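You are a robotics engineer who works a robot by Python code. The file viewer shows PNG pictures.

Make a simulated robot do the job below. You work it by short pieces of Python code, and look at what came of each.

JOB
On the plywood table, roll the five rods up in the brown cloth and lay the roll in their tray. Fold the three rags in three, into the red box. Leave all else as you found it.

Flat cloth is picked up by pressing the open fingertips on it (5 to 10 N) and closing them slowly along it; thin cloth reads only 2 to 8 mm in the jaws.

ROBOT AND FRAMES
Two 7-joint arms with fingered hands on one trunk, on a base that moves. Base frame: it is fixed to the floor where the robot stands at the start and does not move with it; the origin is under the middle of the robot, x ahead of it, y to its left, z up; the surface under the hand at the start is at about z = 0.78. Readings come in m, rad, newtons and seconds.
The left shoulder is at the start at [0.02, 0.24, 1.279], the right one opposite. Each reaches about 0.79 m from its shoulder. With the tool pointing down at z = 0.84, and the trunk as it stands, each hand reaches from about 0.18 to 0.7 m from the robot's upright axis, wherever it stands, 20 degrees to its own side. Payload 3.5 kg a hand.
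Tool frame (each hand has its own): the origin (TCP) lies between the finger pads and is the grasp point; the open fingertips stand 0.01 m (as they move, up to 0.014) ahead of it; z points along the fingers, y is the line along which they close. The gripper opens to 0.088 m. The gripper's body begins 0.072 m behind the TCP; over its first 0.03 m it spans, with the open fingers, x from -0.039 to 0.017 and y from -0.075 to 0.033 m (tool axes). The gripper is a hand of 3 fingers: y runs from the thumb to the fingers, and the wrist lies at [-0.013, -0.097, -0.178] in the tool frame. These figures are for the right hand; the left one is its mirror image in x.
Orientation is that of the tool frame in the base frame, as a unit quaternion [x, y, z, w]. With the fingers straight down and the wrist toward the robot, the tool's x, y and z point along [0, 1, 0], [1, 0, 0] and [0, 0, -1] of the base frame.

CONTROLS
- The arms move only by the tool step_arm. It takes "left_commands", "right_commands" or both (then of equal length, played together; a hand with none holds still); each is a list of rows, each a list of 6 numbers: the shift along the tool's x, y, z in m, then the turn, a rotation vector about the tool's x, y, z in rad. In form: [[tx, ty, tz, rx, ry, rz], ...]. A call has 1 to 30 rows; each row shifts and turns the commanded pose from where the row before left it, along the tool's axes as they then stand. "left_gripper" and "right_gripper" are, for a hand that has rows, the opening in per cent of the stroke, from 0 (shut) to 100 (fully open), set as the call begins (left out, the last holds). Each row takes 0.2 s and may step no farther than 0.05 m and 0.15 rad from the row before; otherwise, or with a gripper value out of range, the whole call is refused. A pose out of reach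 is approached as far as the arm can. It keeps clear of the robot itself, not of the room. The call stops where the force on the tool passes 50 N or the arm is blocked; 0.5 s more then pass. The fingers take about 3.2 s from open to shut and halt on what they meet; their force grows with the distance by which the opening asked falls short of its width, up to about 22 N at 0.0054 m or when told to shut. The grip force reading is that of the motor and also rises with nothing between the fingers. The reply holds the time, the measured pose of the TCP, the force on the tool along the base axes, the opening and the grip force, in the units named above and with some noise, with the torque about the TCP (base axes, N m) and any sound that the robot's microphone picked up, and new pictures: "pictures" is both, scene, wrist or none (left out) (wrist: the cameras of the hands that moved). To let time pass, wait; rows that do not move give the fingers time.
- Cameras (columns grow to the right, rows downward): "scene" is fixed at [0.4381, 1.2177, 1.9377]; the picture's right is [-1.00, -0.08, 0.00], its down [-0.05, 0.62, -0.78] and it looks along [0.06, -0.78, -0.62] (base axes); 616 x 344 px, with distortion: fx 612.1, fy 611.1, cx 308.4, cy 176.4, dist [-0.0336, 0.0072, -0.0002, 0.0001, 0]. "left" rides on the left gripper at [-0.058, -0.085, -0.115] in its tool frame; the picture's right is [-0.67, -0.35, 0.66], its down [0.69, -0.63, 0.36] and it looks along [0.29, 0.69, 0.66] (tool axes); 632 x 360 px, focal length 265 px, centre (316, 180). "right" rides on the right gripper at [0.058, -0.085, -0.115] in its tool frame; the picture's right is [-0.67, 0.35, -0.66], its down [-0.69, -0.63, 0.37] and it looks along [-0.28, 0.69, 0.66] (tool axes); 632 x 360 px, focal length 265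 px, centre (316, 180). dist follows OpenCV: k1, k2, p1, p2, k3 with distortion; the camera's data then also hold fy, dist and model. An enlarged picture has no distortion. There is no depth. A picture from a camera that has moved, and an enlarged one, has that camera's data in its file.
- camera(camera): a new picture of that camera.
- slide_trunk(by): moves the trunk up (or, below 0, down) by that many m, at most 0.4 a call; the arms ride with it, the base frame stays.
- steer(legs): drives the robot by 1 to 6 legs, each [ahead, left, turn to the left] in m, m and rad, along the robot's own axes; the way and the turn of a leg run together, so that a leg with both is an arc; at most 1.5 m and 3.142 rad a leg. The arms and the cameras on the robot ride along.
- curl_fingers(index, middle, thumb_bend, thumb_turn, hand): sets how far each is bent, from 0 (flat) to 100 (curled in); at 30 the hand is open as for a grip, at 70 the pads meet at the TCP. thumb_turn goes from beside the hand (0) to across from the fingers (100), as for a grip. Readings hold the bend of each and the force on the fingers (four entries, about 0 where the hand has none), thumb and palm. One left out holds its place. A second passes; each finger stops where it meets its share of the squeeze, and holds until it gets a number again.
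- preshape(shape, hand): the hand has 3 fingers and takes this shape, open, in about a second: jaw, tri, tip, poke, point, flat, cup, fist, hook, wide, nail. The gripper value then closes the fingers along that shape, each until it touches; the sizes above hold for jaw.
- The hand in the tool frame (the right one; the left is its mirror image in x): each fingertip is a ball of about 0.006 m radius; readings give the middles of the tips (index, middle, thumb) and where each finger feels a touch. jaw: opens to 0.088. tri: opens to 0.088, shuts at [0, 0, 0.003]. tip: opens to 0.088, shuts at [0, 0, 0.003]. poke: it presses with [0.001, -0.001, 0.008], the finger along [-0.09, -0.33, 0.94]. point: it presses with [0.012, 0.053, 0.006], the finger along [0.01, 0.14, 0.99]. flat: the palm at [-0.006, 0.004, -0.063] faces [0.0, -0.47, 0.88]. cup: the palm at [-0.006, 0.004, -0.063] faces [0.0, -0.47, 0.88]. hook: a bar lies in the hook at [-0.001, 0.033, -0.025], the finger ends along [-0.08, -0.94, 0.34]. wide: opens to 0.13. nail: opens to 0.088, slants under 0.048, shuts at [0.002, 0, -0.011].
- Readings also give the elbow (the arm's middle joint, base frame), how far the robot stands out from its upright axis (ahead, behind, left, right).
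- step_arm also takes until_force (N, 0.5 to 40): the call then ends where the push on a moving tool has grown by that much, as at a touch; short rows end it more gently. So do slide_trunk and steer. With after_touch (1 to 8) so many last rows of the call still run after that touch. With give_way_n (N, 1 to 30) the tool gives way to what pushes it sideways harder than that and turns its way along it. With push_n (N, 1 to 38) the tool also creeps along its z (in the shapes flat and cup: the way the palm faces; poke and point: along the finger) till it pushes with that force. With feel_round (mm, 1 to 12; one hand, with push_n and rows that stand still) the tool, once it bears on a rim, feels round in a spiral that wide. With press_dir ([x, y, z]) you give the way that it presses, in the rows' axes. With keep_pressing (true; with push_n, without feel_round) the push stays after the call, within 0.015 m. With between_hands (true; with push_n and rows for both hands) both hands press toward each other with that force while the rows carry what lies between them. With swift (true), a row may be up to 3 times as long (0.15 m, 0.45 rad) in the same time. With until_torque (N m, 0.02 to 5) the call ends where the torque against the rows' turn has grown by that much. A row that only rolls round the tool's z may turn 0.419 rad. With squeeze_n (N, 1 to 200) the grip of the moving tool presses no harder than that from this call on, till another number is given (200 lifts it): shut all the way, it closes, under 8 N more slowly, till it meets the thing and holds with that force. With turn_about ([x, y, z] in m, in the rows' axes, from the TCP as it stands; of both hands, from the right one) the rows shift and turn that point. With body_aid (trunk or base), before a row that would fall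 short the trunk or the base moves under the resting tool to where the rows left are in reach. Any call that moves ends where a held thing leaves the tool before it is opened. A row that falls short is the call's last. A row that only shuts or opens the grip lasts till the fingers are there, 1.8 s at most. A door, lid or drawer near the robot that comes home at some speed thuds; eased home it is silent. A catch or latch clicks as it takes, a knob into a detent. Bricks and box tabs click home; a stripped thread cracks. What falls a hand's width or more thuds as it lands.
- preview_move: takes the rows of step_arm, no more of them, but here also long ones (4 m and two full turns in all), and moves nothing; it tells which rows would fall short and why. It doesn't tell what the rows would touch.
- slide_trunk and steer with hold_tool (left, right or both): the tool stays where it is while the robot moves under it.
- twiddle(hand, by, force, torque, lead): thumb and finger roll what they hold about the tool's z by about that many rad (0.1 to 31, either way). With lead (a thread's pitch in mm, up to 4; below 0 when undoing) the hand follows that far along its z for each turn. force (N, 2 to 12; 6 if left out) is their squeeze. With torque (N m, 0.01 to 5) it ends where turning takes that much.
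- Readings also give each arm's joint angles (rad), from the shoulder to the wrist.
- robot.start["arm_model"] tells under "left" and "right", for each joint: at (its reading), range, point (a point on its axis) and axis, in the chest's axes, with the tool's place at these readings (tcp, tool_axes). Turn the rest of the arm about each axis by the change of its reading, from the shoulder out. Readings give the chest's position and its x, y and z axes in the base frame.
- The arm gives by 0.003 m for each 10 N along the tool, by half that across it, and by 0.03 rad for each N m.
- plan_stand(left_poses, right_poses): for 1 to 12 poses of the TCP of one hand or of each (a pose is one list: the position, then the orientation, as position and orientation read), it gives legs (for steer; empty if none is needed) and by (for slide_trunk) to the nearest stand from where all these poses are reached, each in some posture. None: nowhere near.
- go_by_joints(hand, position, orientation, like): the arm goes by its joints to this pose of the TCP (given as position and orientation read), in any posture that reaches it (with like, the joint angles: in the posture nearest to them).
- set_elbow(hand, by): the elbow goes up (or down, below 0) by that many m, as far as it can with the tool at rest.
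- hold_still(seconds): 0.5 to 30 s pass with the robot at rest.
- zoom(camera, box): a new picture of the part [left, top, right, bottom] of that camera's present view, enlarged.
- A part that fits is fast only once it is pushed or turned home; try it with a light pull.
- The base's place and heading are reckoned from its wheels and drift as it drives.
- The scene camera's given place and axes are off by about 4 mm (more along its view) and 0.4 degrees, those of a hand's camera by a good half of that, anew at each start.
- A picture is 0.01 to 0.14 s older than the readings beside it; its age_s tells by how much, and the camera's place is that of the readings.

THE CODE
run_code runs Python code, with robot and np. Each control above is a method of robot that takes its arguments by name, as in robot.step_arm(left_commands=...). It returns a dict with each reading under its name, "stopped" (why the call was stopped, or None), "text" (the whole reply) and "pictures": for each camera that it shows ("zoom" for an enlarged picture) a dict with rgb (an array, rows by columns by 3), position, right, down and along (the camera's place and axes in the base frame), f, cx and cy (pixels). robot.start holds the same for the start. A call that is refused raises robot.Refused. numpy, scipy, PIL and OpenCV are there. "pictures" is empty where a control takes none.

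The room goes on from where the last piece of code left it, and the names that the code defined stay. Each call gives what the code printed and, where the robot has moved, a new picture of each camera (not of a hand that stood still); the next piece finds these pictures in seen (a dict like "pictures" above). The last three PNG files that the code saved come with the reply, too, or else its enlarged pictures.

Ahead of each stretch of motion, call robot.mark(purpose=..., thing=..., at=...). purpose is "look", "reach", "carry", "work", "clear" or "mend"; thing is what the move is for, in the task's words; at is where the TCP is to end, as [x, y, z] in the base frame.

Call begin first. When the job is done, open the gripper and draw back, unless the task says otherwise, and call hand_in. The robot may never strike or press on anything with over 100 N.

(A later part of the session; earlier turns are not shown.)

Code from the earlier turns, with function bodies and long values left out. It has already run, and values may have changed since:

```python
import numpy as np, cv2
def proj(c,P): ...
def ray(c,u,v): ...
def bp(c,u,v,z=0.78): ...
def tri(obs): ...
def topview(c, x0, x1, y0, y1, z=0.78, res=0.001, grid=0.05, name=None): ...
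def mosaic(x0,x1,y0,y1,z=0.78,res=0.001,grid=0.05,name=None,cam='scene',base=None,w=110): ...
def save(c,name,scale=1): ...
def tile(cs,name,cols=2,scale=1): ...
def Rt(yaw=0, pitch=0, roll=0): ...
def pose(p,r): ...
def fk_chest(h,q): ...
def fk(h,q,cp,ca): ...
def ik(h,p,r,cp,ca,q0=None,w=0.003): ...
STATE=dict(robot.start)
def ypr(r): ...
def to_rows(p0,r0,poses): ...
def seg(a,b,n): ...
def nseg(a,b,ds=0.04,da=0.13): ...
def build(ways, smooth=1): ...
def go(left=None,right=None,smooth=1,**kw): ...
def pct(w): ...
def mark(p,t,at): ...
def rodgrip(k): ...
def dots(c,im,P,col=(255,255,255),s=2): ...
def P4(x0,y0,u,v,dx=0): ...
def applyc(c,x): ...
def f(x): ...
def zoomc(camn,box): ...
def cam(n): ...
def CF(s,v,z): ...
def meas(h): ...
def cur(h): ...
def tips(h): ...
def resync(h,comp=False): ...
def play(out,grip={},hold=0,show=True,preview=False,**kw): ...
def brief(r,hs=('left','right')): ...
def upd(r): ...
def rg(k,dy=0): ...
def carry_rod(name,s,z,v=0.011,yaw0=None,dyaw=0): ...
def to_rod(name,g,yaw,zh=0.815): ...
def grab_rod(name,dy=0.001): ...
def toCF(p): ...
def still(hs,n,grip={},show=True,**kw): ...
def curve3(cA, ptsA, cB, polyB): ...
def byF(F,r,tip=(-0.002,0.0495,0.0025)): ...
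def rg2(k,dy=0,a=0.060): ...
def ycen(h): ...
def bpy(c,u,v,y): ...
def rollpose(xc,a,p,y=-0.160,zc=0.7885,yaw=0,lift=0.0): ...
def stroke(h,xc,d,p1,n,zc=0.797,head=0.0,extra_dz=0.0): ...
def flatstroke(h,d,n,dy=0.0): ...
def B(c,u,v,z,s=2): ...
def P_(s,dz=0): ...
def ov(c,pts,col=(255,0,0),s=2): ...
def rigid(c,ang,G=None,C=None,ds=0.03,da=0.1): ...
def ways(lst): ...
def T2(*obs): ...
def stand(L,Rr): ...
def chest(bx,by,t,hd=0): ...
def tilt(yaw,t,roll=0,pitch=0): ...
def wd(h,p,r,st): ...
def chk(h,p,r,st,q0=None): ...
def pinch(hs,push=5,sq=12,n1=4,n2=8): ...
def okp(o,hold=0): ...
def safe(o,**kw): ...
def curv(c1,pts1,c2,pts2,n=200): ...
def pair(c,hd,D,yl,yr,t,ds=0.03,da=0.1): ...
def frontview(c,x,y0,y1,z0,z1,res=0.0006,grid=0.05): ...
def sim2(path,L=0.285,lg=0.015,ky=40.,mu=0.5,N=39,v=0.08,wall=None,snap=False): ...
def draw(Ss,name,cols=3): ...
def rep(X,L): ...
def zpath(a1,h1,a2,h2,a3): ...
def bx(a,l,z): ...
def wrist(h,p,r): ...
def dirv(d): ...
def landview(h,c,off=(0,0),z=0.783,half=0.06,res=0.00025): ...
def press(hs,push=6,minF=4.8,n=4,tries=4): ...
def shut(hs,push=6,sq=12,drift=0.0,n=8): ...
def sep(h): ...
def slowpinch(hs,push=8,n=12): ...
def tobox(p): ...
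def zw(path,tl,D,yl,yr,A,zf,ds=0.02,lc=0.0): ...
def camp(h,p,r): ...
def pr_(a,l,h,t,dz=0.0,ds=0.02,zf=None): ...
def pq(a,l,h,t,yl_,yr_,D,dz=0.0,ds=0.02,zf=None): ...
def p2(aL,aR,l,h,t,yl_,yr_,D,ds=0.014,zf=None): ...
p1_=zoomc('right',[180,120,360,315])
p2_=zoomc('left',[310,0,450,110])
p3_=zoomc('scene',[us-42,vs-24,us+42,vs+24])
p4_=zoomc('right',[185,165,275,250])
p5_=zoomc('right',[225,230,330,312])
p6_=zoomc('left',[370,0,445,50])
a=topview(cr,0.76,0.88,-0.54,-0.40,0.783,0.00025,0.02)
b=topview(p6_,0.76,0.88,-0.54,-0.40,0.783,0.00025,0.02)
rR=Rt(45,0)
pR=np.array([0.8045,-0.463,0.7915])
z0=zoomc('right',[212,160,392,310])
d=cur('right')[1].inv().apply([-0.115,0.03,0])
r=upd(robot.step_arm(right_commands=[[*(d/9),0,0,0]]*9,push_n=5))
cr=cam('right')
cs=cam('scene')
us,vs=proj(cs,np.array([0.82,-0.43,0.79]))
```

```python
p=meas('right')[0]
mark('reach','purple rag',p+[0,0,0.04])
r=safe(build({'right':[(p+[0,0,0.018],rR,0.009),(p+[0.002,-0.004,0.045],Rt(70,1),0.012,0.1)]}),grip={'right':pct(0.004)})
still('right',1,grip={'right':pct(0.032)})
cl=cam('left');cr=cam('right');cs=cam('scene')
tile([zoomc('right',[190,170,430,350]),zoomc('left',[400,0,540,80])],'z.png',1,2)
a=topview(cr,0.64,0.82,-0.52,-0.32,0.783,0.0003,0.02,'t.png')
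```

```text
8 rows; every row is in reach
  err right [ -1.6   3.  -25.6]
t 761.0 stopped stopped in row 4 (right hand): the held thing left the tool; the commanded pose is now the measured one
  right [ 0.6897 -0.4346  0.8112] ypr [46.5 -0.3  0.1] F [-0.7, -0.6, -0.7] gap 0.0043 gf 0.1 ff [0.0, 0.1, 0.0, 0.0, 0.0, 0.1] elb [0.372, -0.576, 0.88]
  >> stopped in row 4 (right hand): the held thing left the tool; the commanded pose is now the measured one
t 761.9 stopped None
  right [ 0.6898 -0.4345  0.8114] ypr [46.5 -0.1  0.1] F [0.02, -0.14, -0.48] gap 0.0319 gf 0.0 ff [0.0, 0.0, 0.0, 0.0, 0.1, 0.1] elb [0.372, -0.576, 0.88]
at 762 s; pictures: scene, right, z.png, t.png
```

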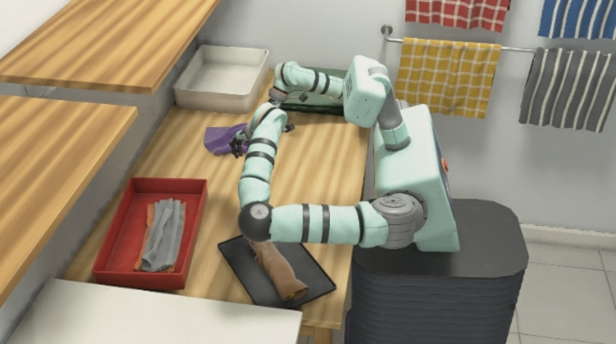

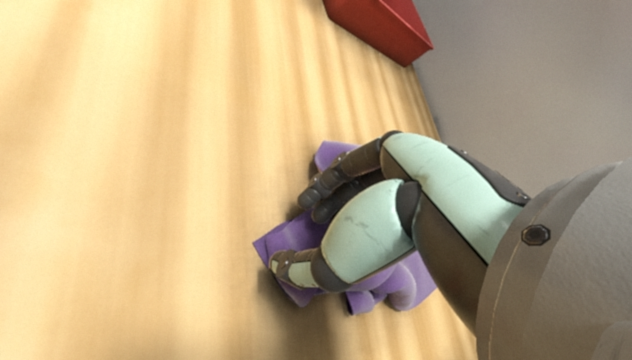

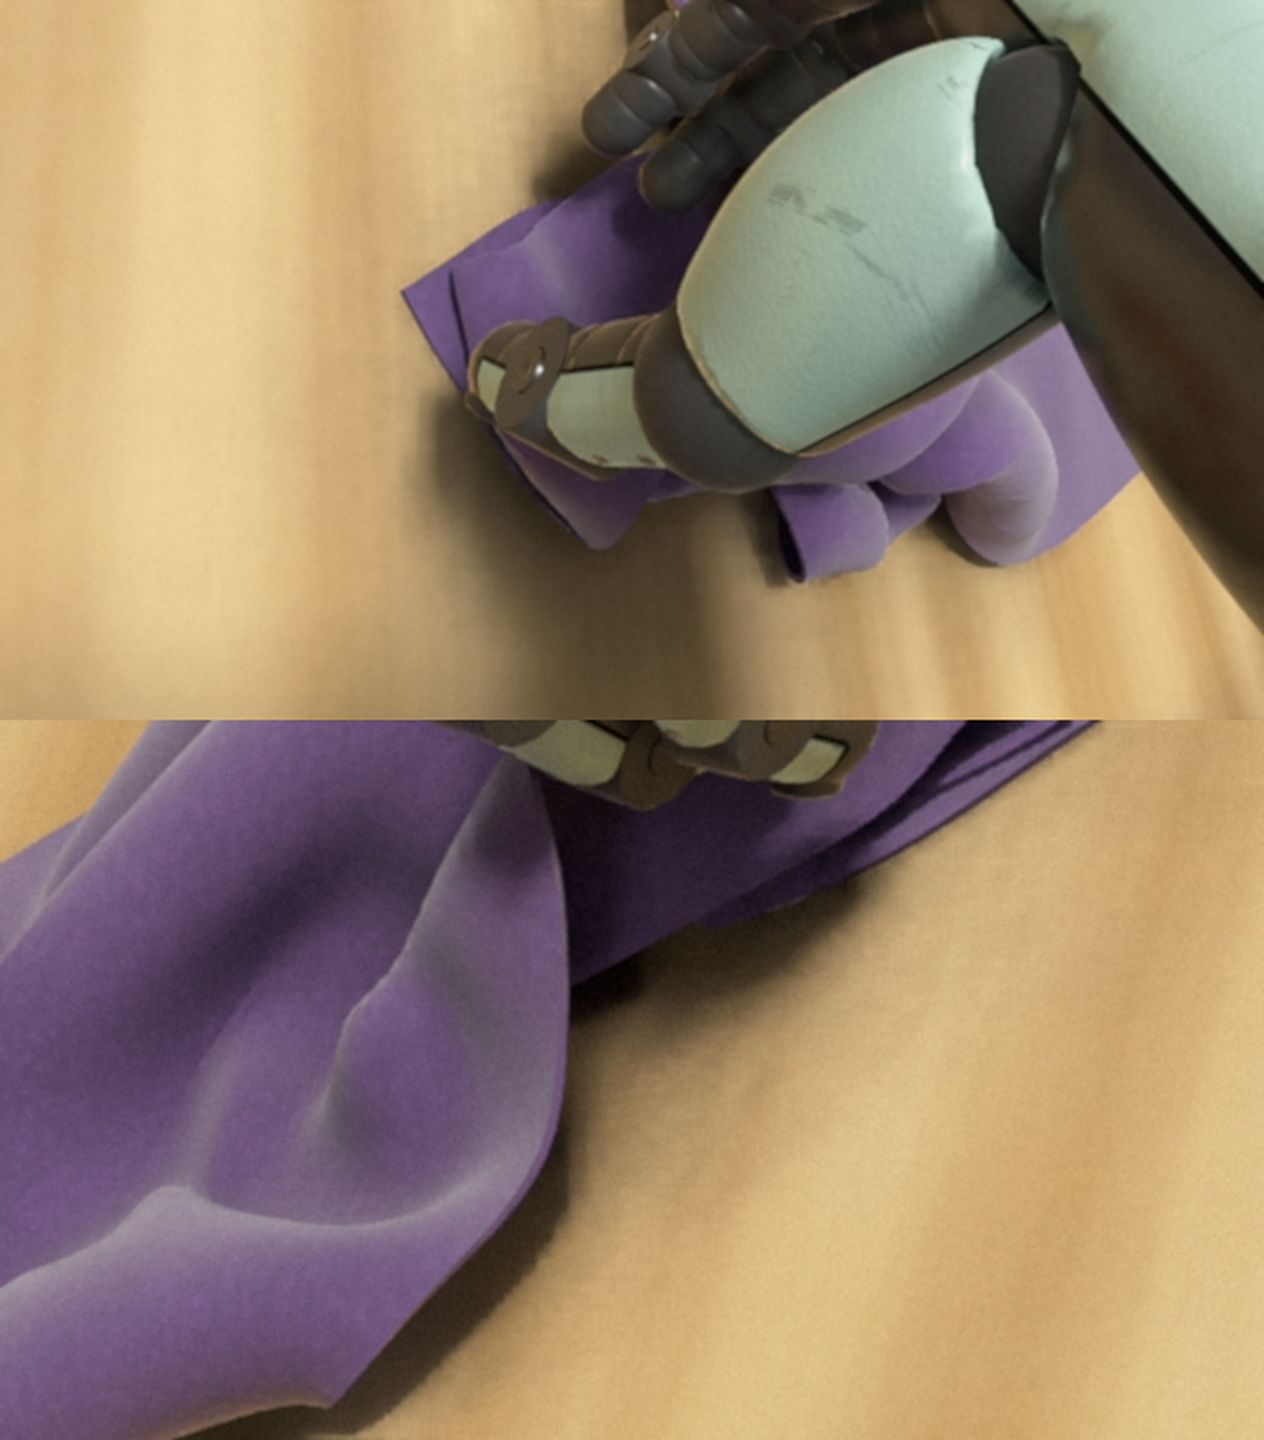

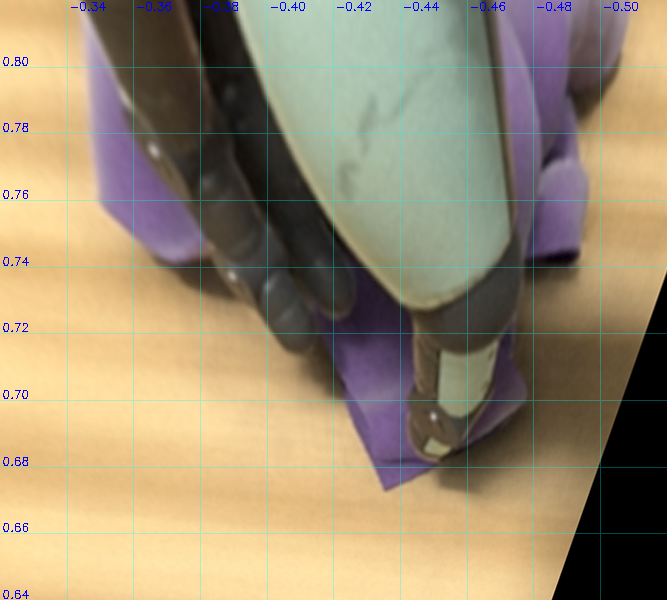

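```python
rR=Rt(74,0); pR=np.array([0.697,-0.446,0.7945])
mark('work','purple rag',[0.612,-0.312,0.793])
r=safe(build({'right':[(pR+[0,0,0.02],rR,0.01,0.09),(pR,rR,0.008)]}),grip={'right':pct(0.006)})
r=press(['right'],push=6,minF=4.2,n=3)
d=cur('right')[1].inv().apply([-0.087,0.135,0]); d[2]=0
r=upd(robot.step_arm(right_commands=[[*(d/9),0,0,0]]*9,push_n=5)); resync('right',True); brief(r,['right'])
cl=cam('left');cr=cam('right');cs=cam('scene')
tile([cl,cr],'lr.png',1,2)
a=topview(cl,0.58,0.92,-0.54,-0.18,0.786,0.0005,0.02,'t.png')
```

```text
9 rows; every row is in reach
  err right [-0.1  0.   0.3]
t 764.2 stopped None
  right [ 0.6969 -0.446   0.7948] ypr [74.1  0.1  0.1] F [1.1, 0.1, 1.2] gap 0.0056 gf 3.3 ff [0.0, 0.0, 0.0, 0.0, 0.0, 0.0] elb [0.409, -0.565, 0.879]
  press 0 [0.7935] [3.2] [[0.0, 0.0, 0.0, 0.1, 0.0, 0.0]]
  press 1 [0.7933] [4.8] [[0.0, 0.1, 0.0, 0.0, 0.0, 0.0]]
t 768.1 stopped None
  right [ 0.6102 -0.3112  0.7933] ypr [74.1 -0.1 -0.1] F [1.3, -2.0, 5.5] gap 0.0032 gf 0.0 ff [0.0, 0.0, 0.0, 0.0, 0.1, 0.0] elb [0.381, -0.569, 0.867]
at 768 s; pictures: scene, right, lr.png, t.png
```

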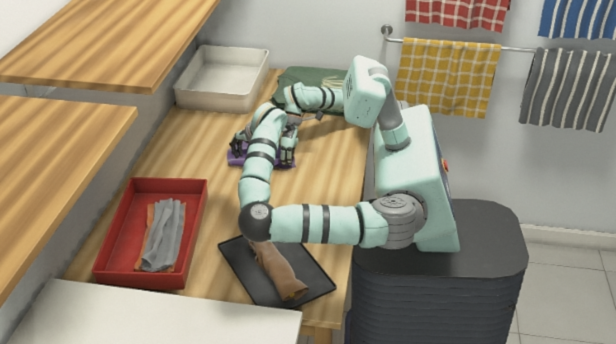

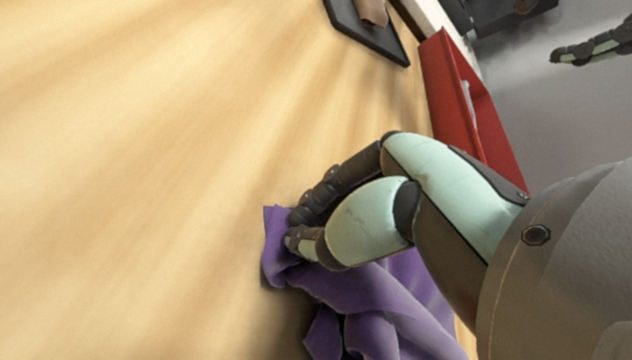

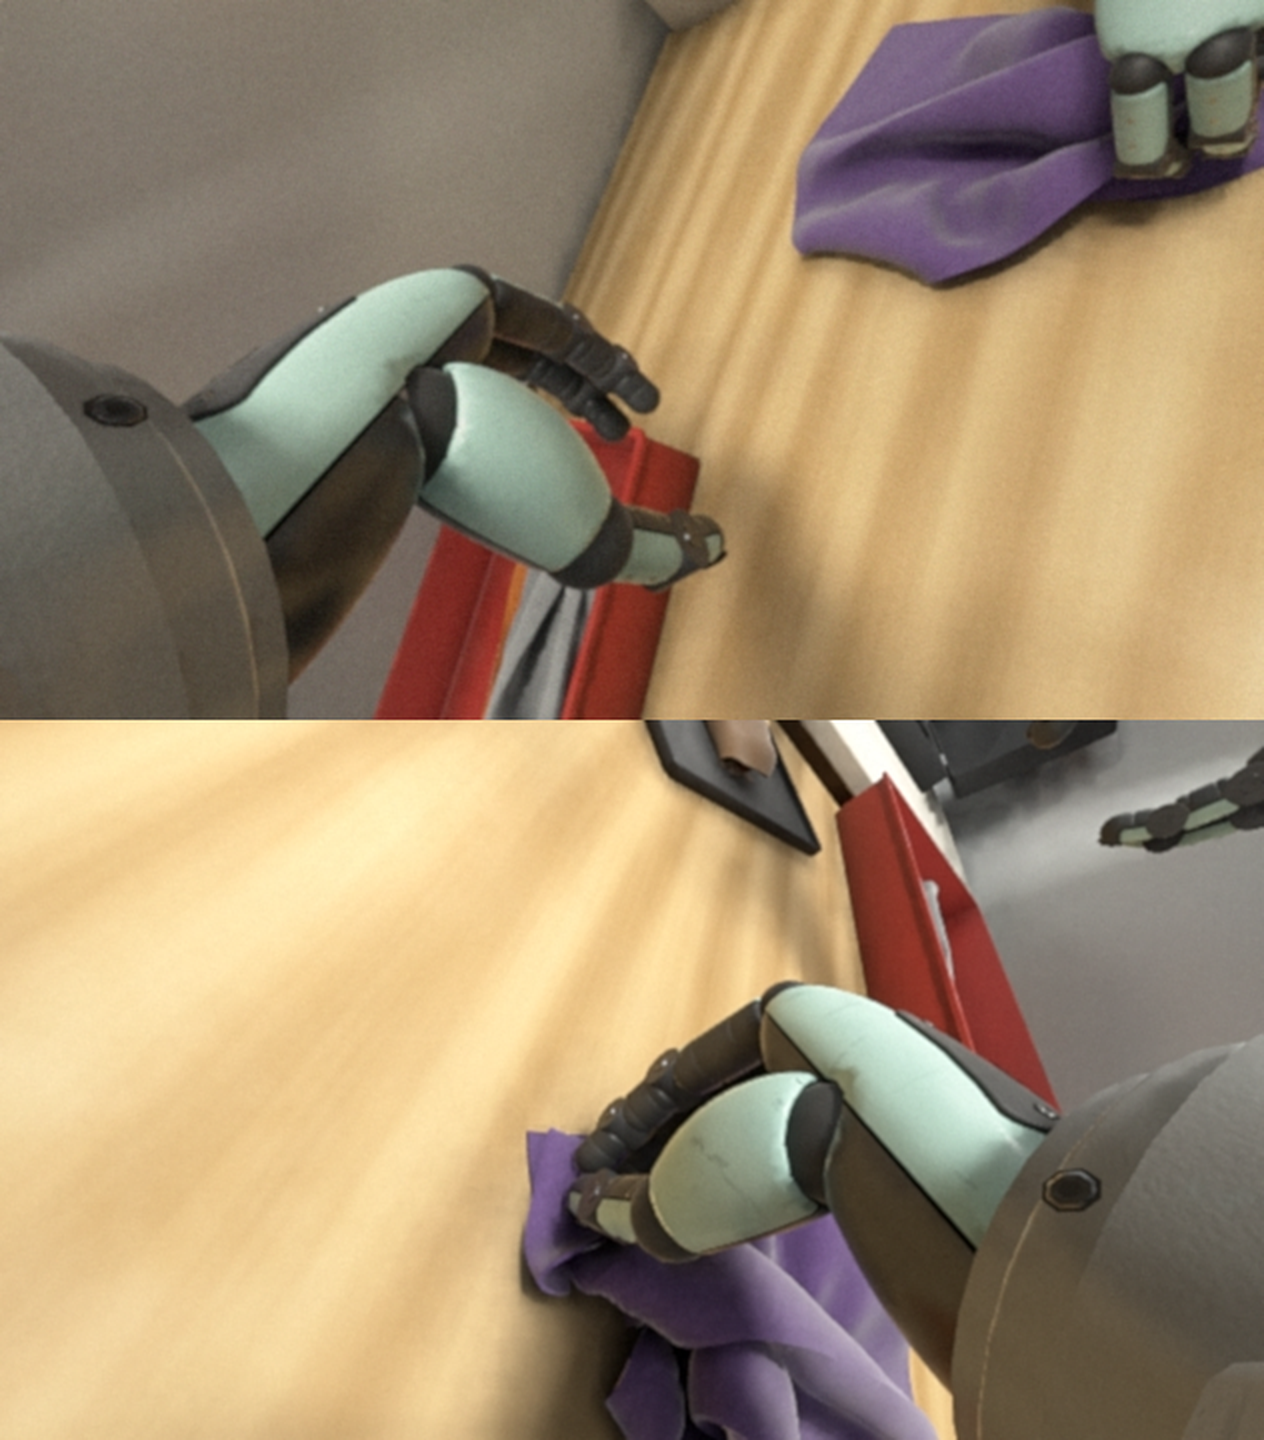

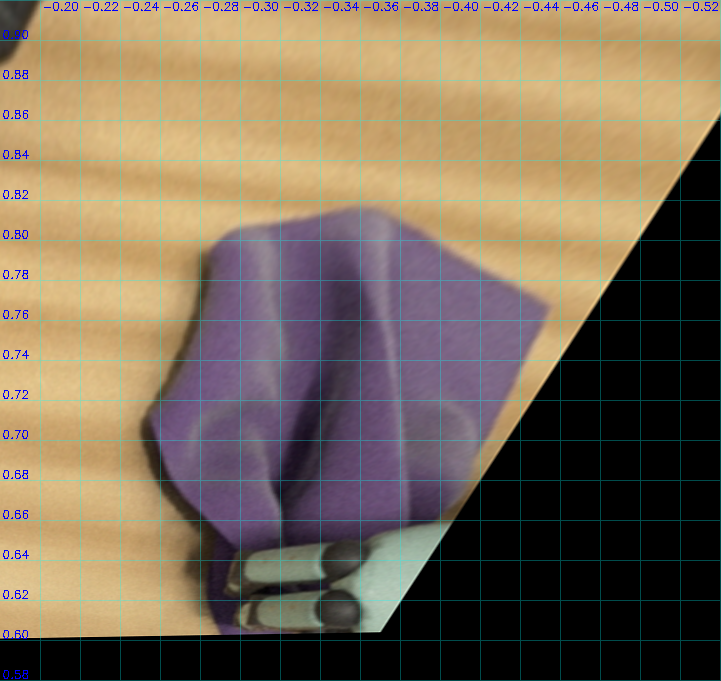

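```python
p1=meas('right')[0]; p0=meas('left')[0]
rL=Rt(-33,1); pL=np.array([0.745,-0.287,0.83]); rR=Rt(8,1); pR=np.array([0.751,-0.419,0.825])
o=build({'left':[(p0+[0.005,-0.015,-0.01],tilt(-38,4),0.02),(np.array([0.735,-0.215,0.885]),Rt(-35,1),0.035),(pL+[0,0,0.015],rL,0.025),(pL,rL)],
         'right':[(p1+[0,0,0.035],Rt(72,0),0.014),(np.array([0.68,-0.37,0.865]),Rt(38,1),0.035),(pR+[0,0,0.02],rR,0.025),(pR,rR)]})
print('cam dist',min(np.linalg.norm(camp('left',*a)-camp('right',*b)) for a,b in zip(o['left'],o['right'])))
mark('reach','purple rag',pR)
r=safe(o,grip={'left':pct(0.037),'right':pct(0.037)})
cl=cam('left');cr=cam('right');cs=cam('scene')
tile([cl,cr],'lr.png',1,2)
tile([landview('left',cl,z=0.788),landview('right',cr)],'t.png',2)
```

```text
cam dist 0.08709971358064433
14 rows; every row is in reach
  err left [ 1.   1.  -0.1]
  err right [-0.3 -0.2 -0.2]
t 772.1 stopped None
  left [ 0.746  -0.286   0.8299] ypr [-33.1   1.1   0.2] F [0.2, -0.9, 0.2] gap 0.0382 gf 0.1 ff [0.1, 0.0, 0.1, 0.0, 0.0, 0.0] elb [0.599, 0.059, 0.975]
  right [ 0.7507 -0.4192  0.8248] ypr [8.  1.1 0.2] F [1.0, -0.8, 0.6] gap 0.0352 gf 0.1 ff [0.0, 0.0, 0.0, 0.0, 0.0, 0.0] elb [0.407, -0.578, 0.925]
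at 772 s; pictures: scene, right, left, lr.png, t.png
```

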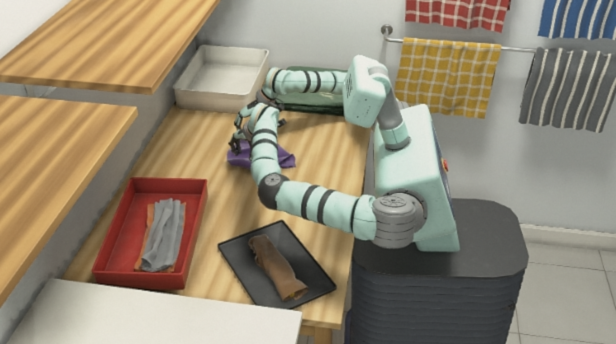

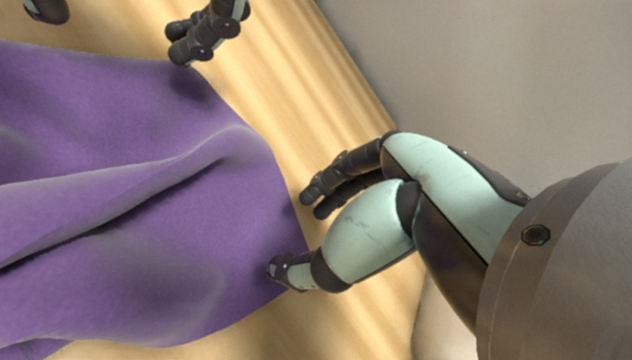

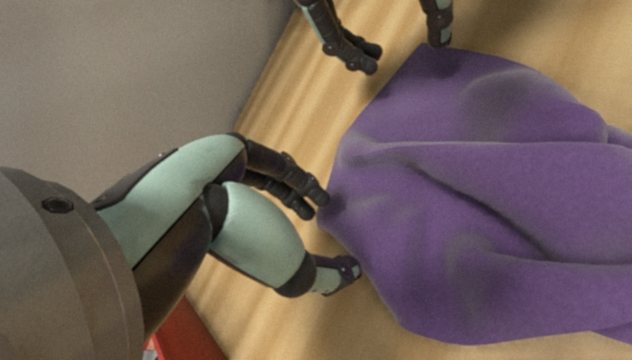

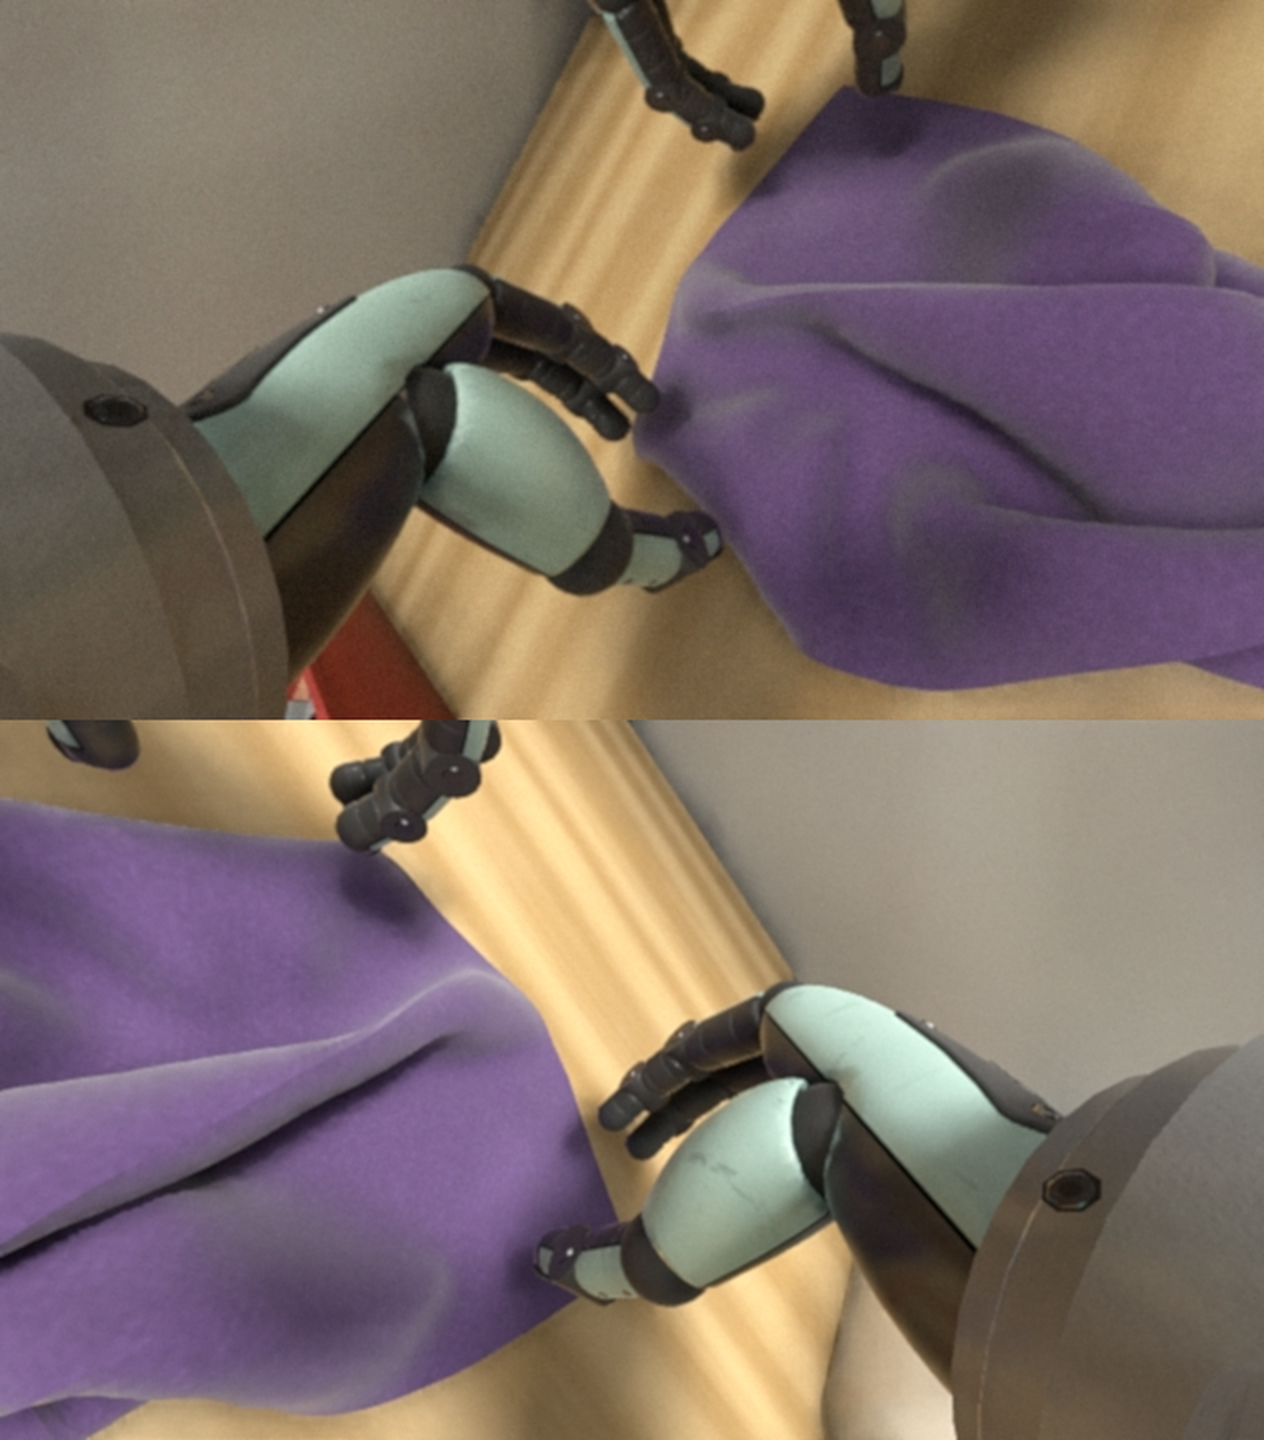

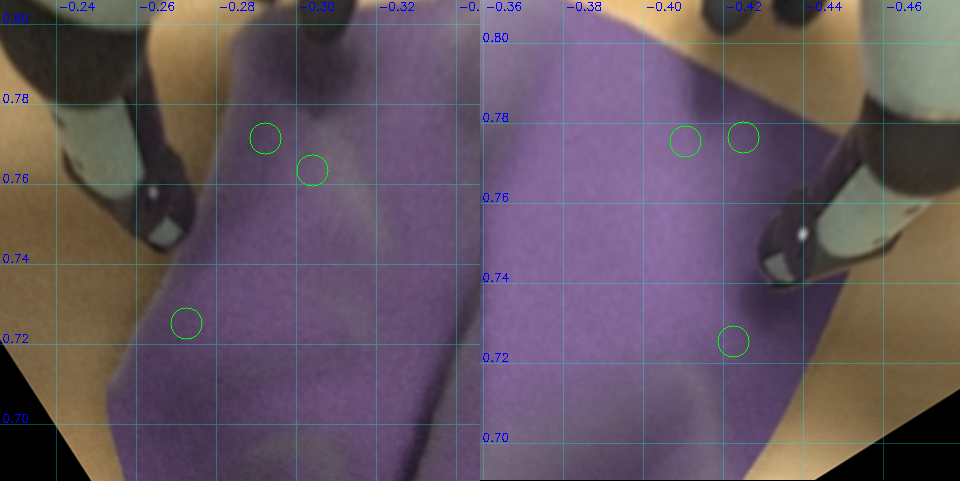

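```python
pL2=np.array([0.744,-0.286,0.793]); pR2=np.array([0.749,-0.425,0.7912])
mark('reach','purple rag',pR2)
r=safe(build({'left':[(pL2,rL,0.01)],'right':[(pR2,rR,0.01)]}))
r=slowpinch(['left','right'],n=15)
tile([zoomc('left',[240,160,420,310]),zoomc('right',[212,160,392,310])],'z.png',2)
```

```text
4 rows; every row is in reach
  err left [0.8 0.9 0.3]
  err right [-0.5  0.1  0.2]
t 773.5 stopped None
  left [ 0.7448 -0.2851  0.7933] ypr [-33.1   1.1   0.2] F [-1.3, -1.3, 1.3] gap 0.0382 gf 0.0 ff [0.1, 0.0, 0.0, 0.0, 0.0, 0.1] elb [0.597, 0.061, 0.955]
  right [ 0.7485 -0.4249  0.7914] ypr [8.  1.  0.3] F [0.5, -0.2, 0.9] gap 0.0355 gf 0.1 ff [0.0, 0.1, 0.0, 0.0, 0.0, 0.0] elb [0.398, -0.575, 0.902]
  press 0 [0.7912, 0.7904] [4.19, 6.63] [[0.0, 0.0, 0.0, 0.0, 0.1, 0.0], [0.0, 0.0, 0.0, 0.1, 0.1, 0.0]]
  press 1 [0.791, 0.7908] [7.5, 8.43] [[0.1, 0.0, 0.1, 0.0, 0.0, 0.1], [0.0, 0.0, 0.0, 0.0, 0.1, 0.0]]
t 781.5 stopped None
  left [ 0.7437 -0.2848  0.7915] ypr [-33.2   1.1   0.2] F [-1.27, 0.24, 7.96] gap 0.0 gf 6.9 ff [0.0, 0.0, 0.0, 0.0, 0.0, 0.0] elb [0.597, 0.06, 0.953]
  right [ 0.7475 -0.4249  0.7911] ypr [8.  1.1 0.1] F [-0.61, -1.96, 7.64] gap 0.0 gf 7.1 ff [0.0, 0.0, 0.0, 0.0, 0.1, 0.0] elb [0.398, -0.575, 0.9009]
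  sep [0.0135, 0.0026]
at 782 s; pictures: scene, right, left, z.png
```

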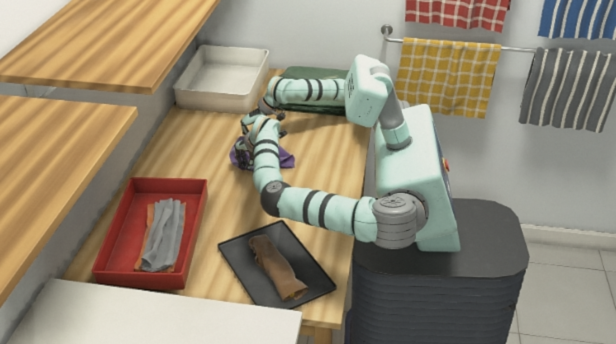

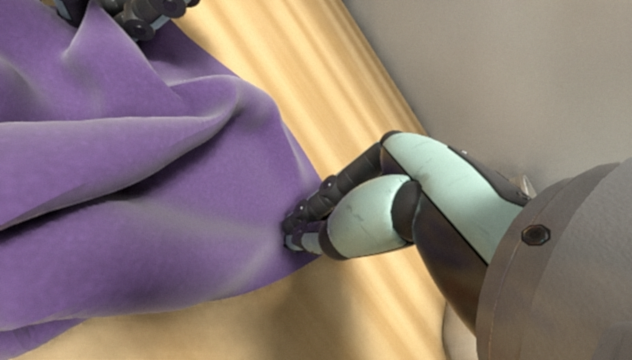

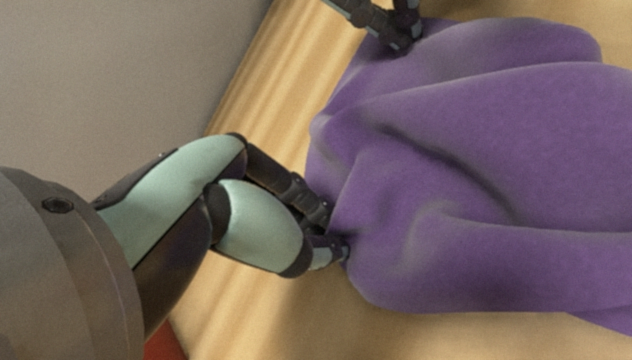

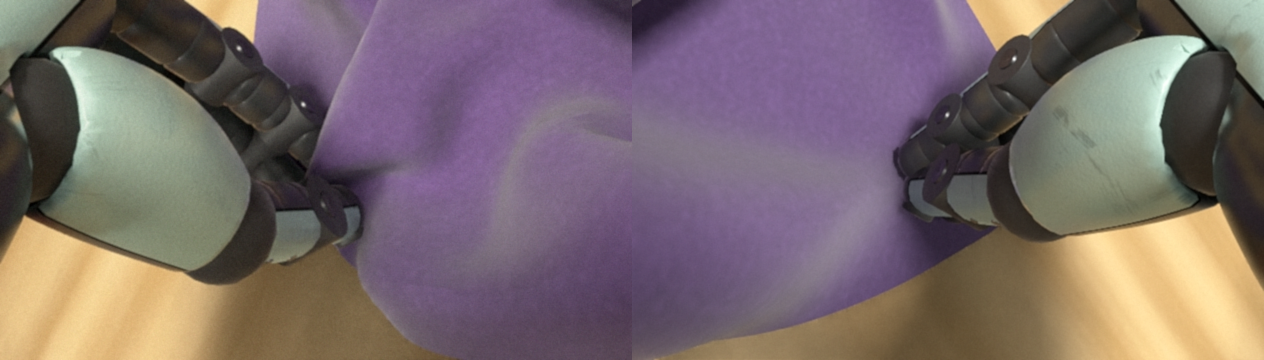

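```python
cl=cam('left');cr=cam('right');cs=cam('scene')
a=topview(cr,0.68,0.82,-0.48,-0.34,0.783,0.00025,0.02); b=topview(cl,0.68,0.82,-0.48,-0.34,0.783,0.00025,0.02)
tile([a,b],'t.png',2)
save(zoomc('left',[330,0,470,80]),'z.png',1.5)
print(STATE['right_fingertips'],STATE['right_bend'])
```

```text
[[0.006, -0.0015, 0.0021], [-0.0081, -0.0016, 0.0036], [-0.0011, -0.0041, 0.0031]] [71.0, 72.0, 70.0, 100.0]
at 782 s; pictures: t.png, z.png
```

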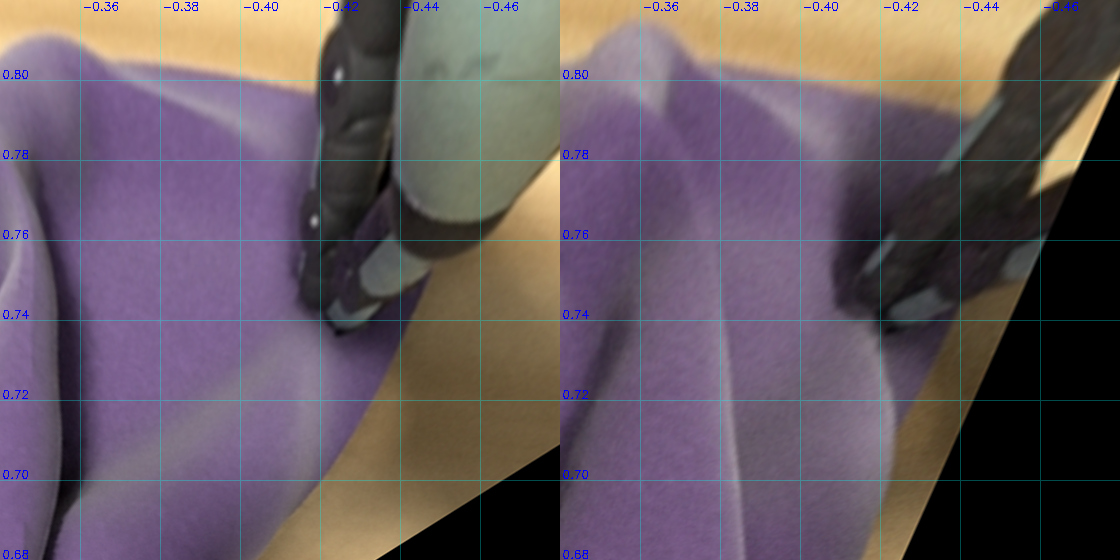

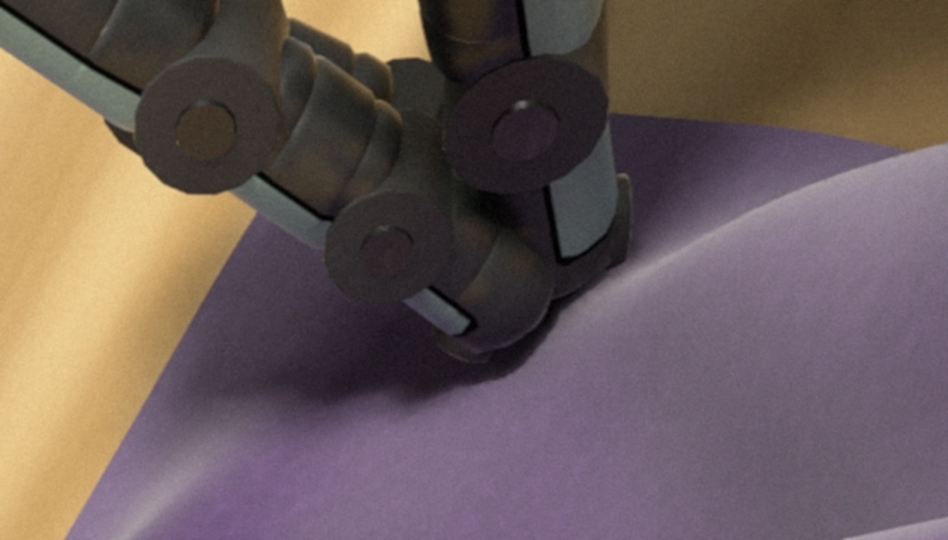

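```python
p1=meas('right')[0]; rR=Rt(10,-0.8); pR2=np.array([0.762,-0.4268,0.7912])
mark('mend','purple rag',pR2)
r=safe(build({'right':[(p1+[0.002,0,0.012],rR,0.006),(pR2+[0,0,0.012],rR,0.003),(pR2,rR,0.006)]}),grip={'right':pct(0.037)})
if r['stopped']: r=safe(build({'right':[(pR2+[0,0,0.012],rR,0.003),(pR2,rR,0.006)]}),grip={'right':pct(0.037)})
r=press(['right'],push=9,minF=7.2)
z0=zoomc('right',[212,160,392,310]); print(tips('right'))
r=still('right',6,grip={'right':pct(0.02)},push_n=9,squeeze_n=7)
tile([z0,zoomc('right',[212,160,392,310]),zoomc('left',[310,0,450,80])],'z.png',2)
```

```text
10 rows; every row is in reach
  err right [ 1.  -0.3  0. ]
t 783.8 stopped None
  right [ 0.763  -0.4271  0.7912] ypr [ 9.7 -0.8 -0.1] F [0.1, -0.2, 3.8] gap 0.0357 gf 0.0 ff [0.0, 0.0, 0.1, 0.0, 0.1, 0.1] elb [0.415, -0.57, 0.903]
  press 0 [0.7908] [7.63] [[0.0, 0.0, 0.1, 0.1, 0.0, 0.0]]
[[ 0.786  -0.4175  0.7882]
 [ 0.7882 -0.4317  0.7869]
 [ 0.7376 -0.4316  0.7885]]
t 787.2 stopped None
  right [ 0.763  -0.4268  0.7896] ypr [ 9.7 -0.5 -0.1] F [2.28, 0.01, 8.07] gap 0.0166 gf 1.4 ff [0.0, 0.0, 0.0, 0.1, 0.0, 0.0] elb [0.415, -0.57, 0.902]
at 787 s; pictures: scene, right, z.png
```

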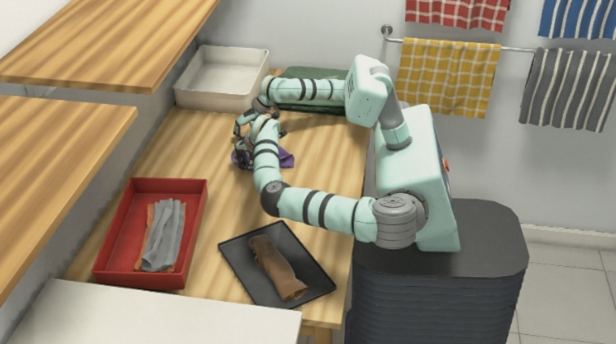

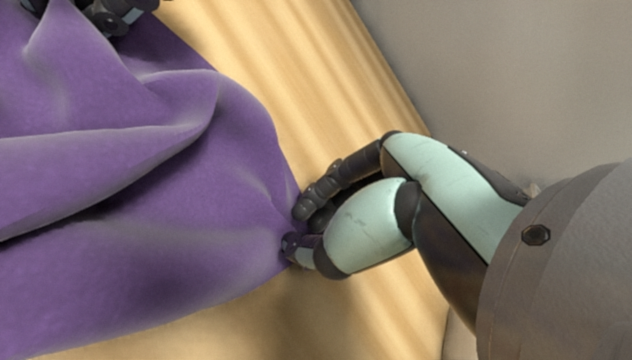

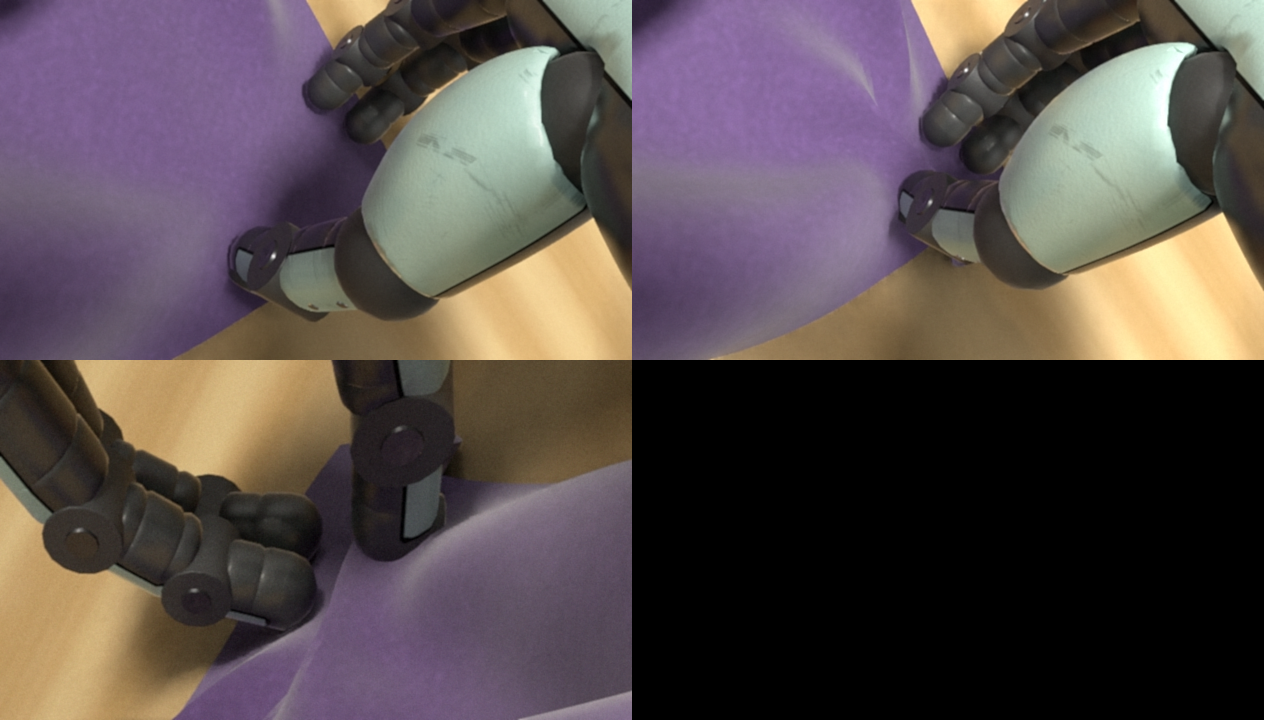

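```python
r=still('right',8,grip={'right':0},push_n=9,squeeze_n=7); print(sep('right'))
tile([zoomc('right',[212,160,392,310]),zoomc('left',[310,0,450,80])],'z.png',2)
```

```text
t 788.9 stopped None
  right [ 0.7628 -0.4269  0.7892] ypr [ 9.7 -0.7 -0.1] F [2.16, -0.89, 8.75] gap 0.0109 gf 7.3 ff [0.1, 0.0, 0.1, 0.1, 0.0, 0.0] elb [0.415, -0.57, 0.902]
0.0138
at 789 s; pictures: scene, right, z.png
```

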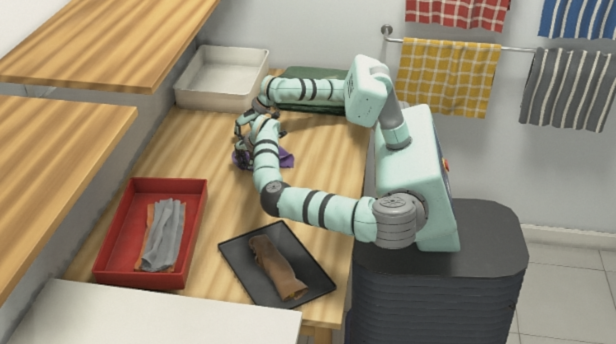

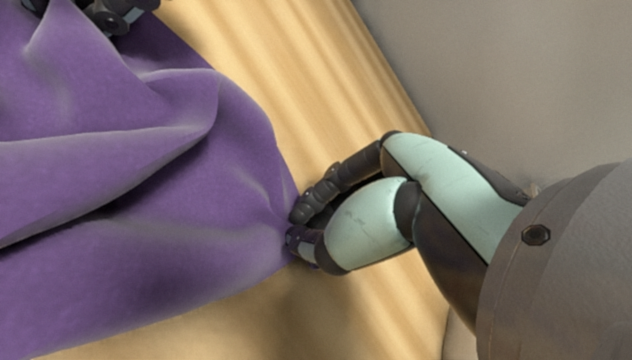

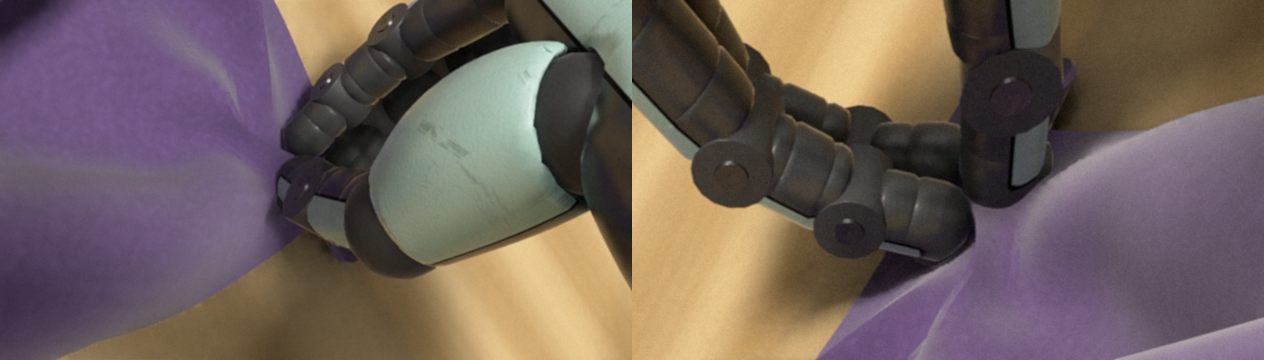

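```python
r=upd(robot.step_arm(right_commands=[[0,0,-0.0004,0,0,0]]*3+[[0.]*6]*5,right_gripper=0.,squeeze_n=9)); resync('right'); brief(r,['right']); print(sep('right'),STATE['right_fingertips'])
tile([zoomc('right',[212,160,392,310]),zoomc('left',[310,0,450,80])],'z.png',2)
```

```text
t 790.7 stopped None
  right [ 0.7624 -0.4268  0.7895] ypr [ 9.7 -0.6 -0.2] F [1.79, -0.64, 8.27] gap 0.0073 gf 9.0 ff [0.1, 0.0, 0.0, 0.0, 0.0, 0.0] elb [0.414, -0.57, 0.903]
0.0098 [[0.004, 0.0054, 0.0016], [-0.0089, 0.0068, 0.0022], [0.0004, -0.0037, -0.0003]]
at 791 s; pictures: scene, right, z.png
```

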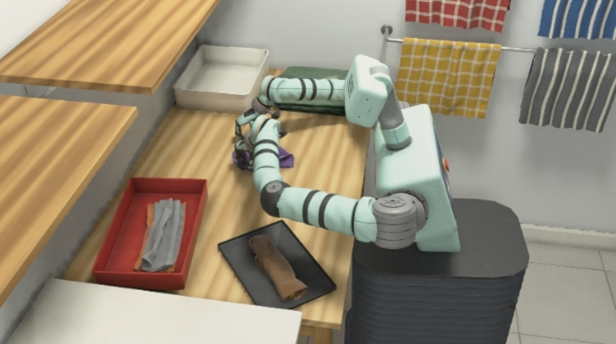

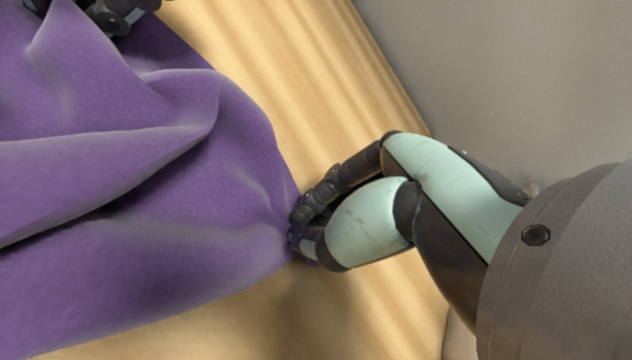

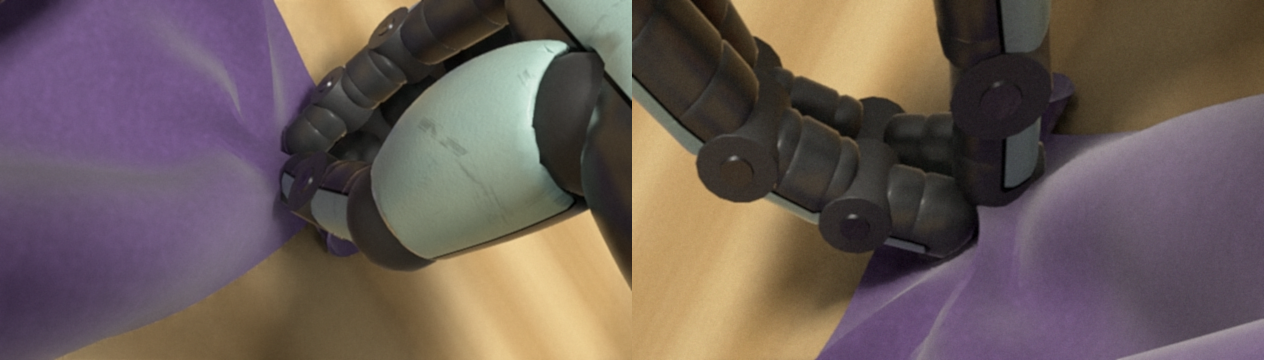

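```python
p1=meas('right')[0]
mark('mend','purple rag',p1+[0,0,0.014])
r=safe(build({'right':[(p1+[0,0,0.004],rR,0.0015),(p1+[0,0,0.014],rR,0.005)]})); print(sep('right'))
cl=cam('left');cr=cam('right')
tile([zoomc('right',[212,160,392,310]),zoomc('left',[300,0,460,90])],'z.png',2)
a=topview(cr,0.68,0.82,-0.48,-0.34,0.783,0.00025,0.02); b=topview(cl,0.68,0.82,-0.48,-0.34,0.783,0.00025,0.02)
tile([a,b],'t.png',2)
```

```text
5 rows; every row is in reach
  err right [ 0.4 -0.2 -3.7]
t 792.9 stopped stopped in row 5 (right hand): the held thing left the tool; the commanded pose is now the measured one
  right [ 0.7628 -0.427   0.7998] ypr [10.2 -1.2  0. ] F [0.9, 0.5, 1.6] gap 0.0 gf 7.0 ff [0.0, 0.0, 0.0, 0.0, 0.0, 0.1] elb [0.417, -0.571, 0.911]
  >> stopped in row 5 (right hand): the held thing left the tool; the commanded pose is now the measured one
0.0073
at 794 s; pictures: scene, right, z.png, t.png
```

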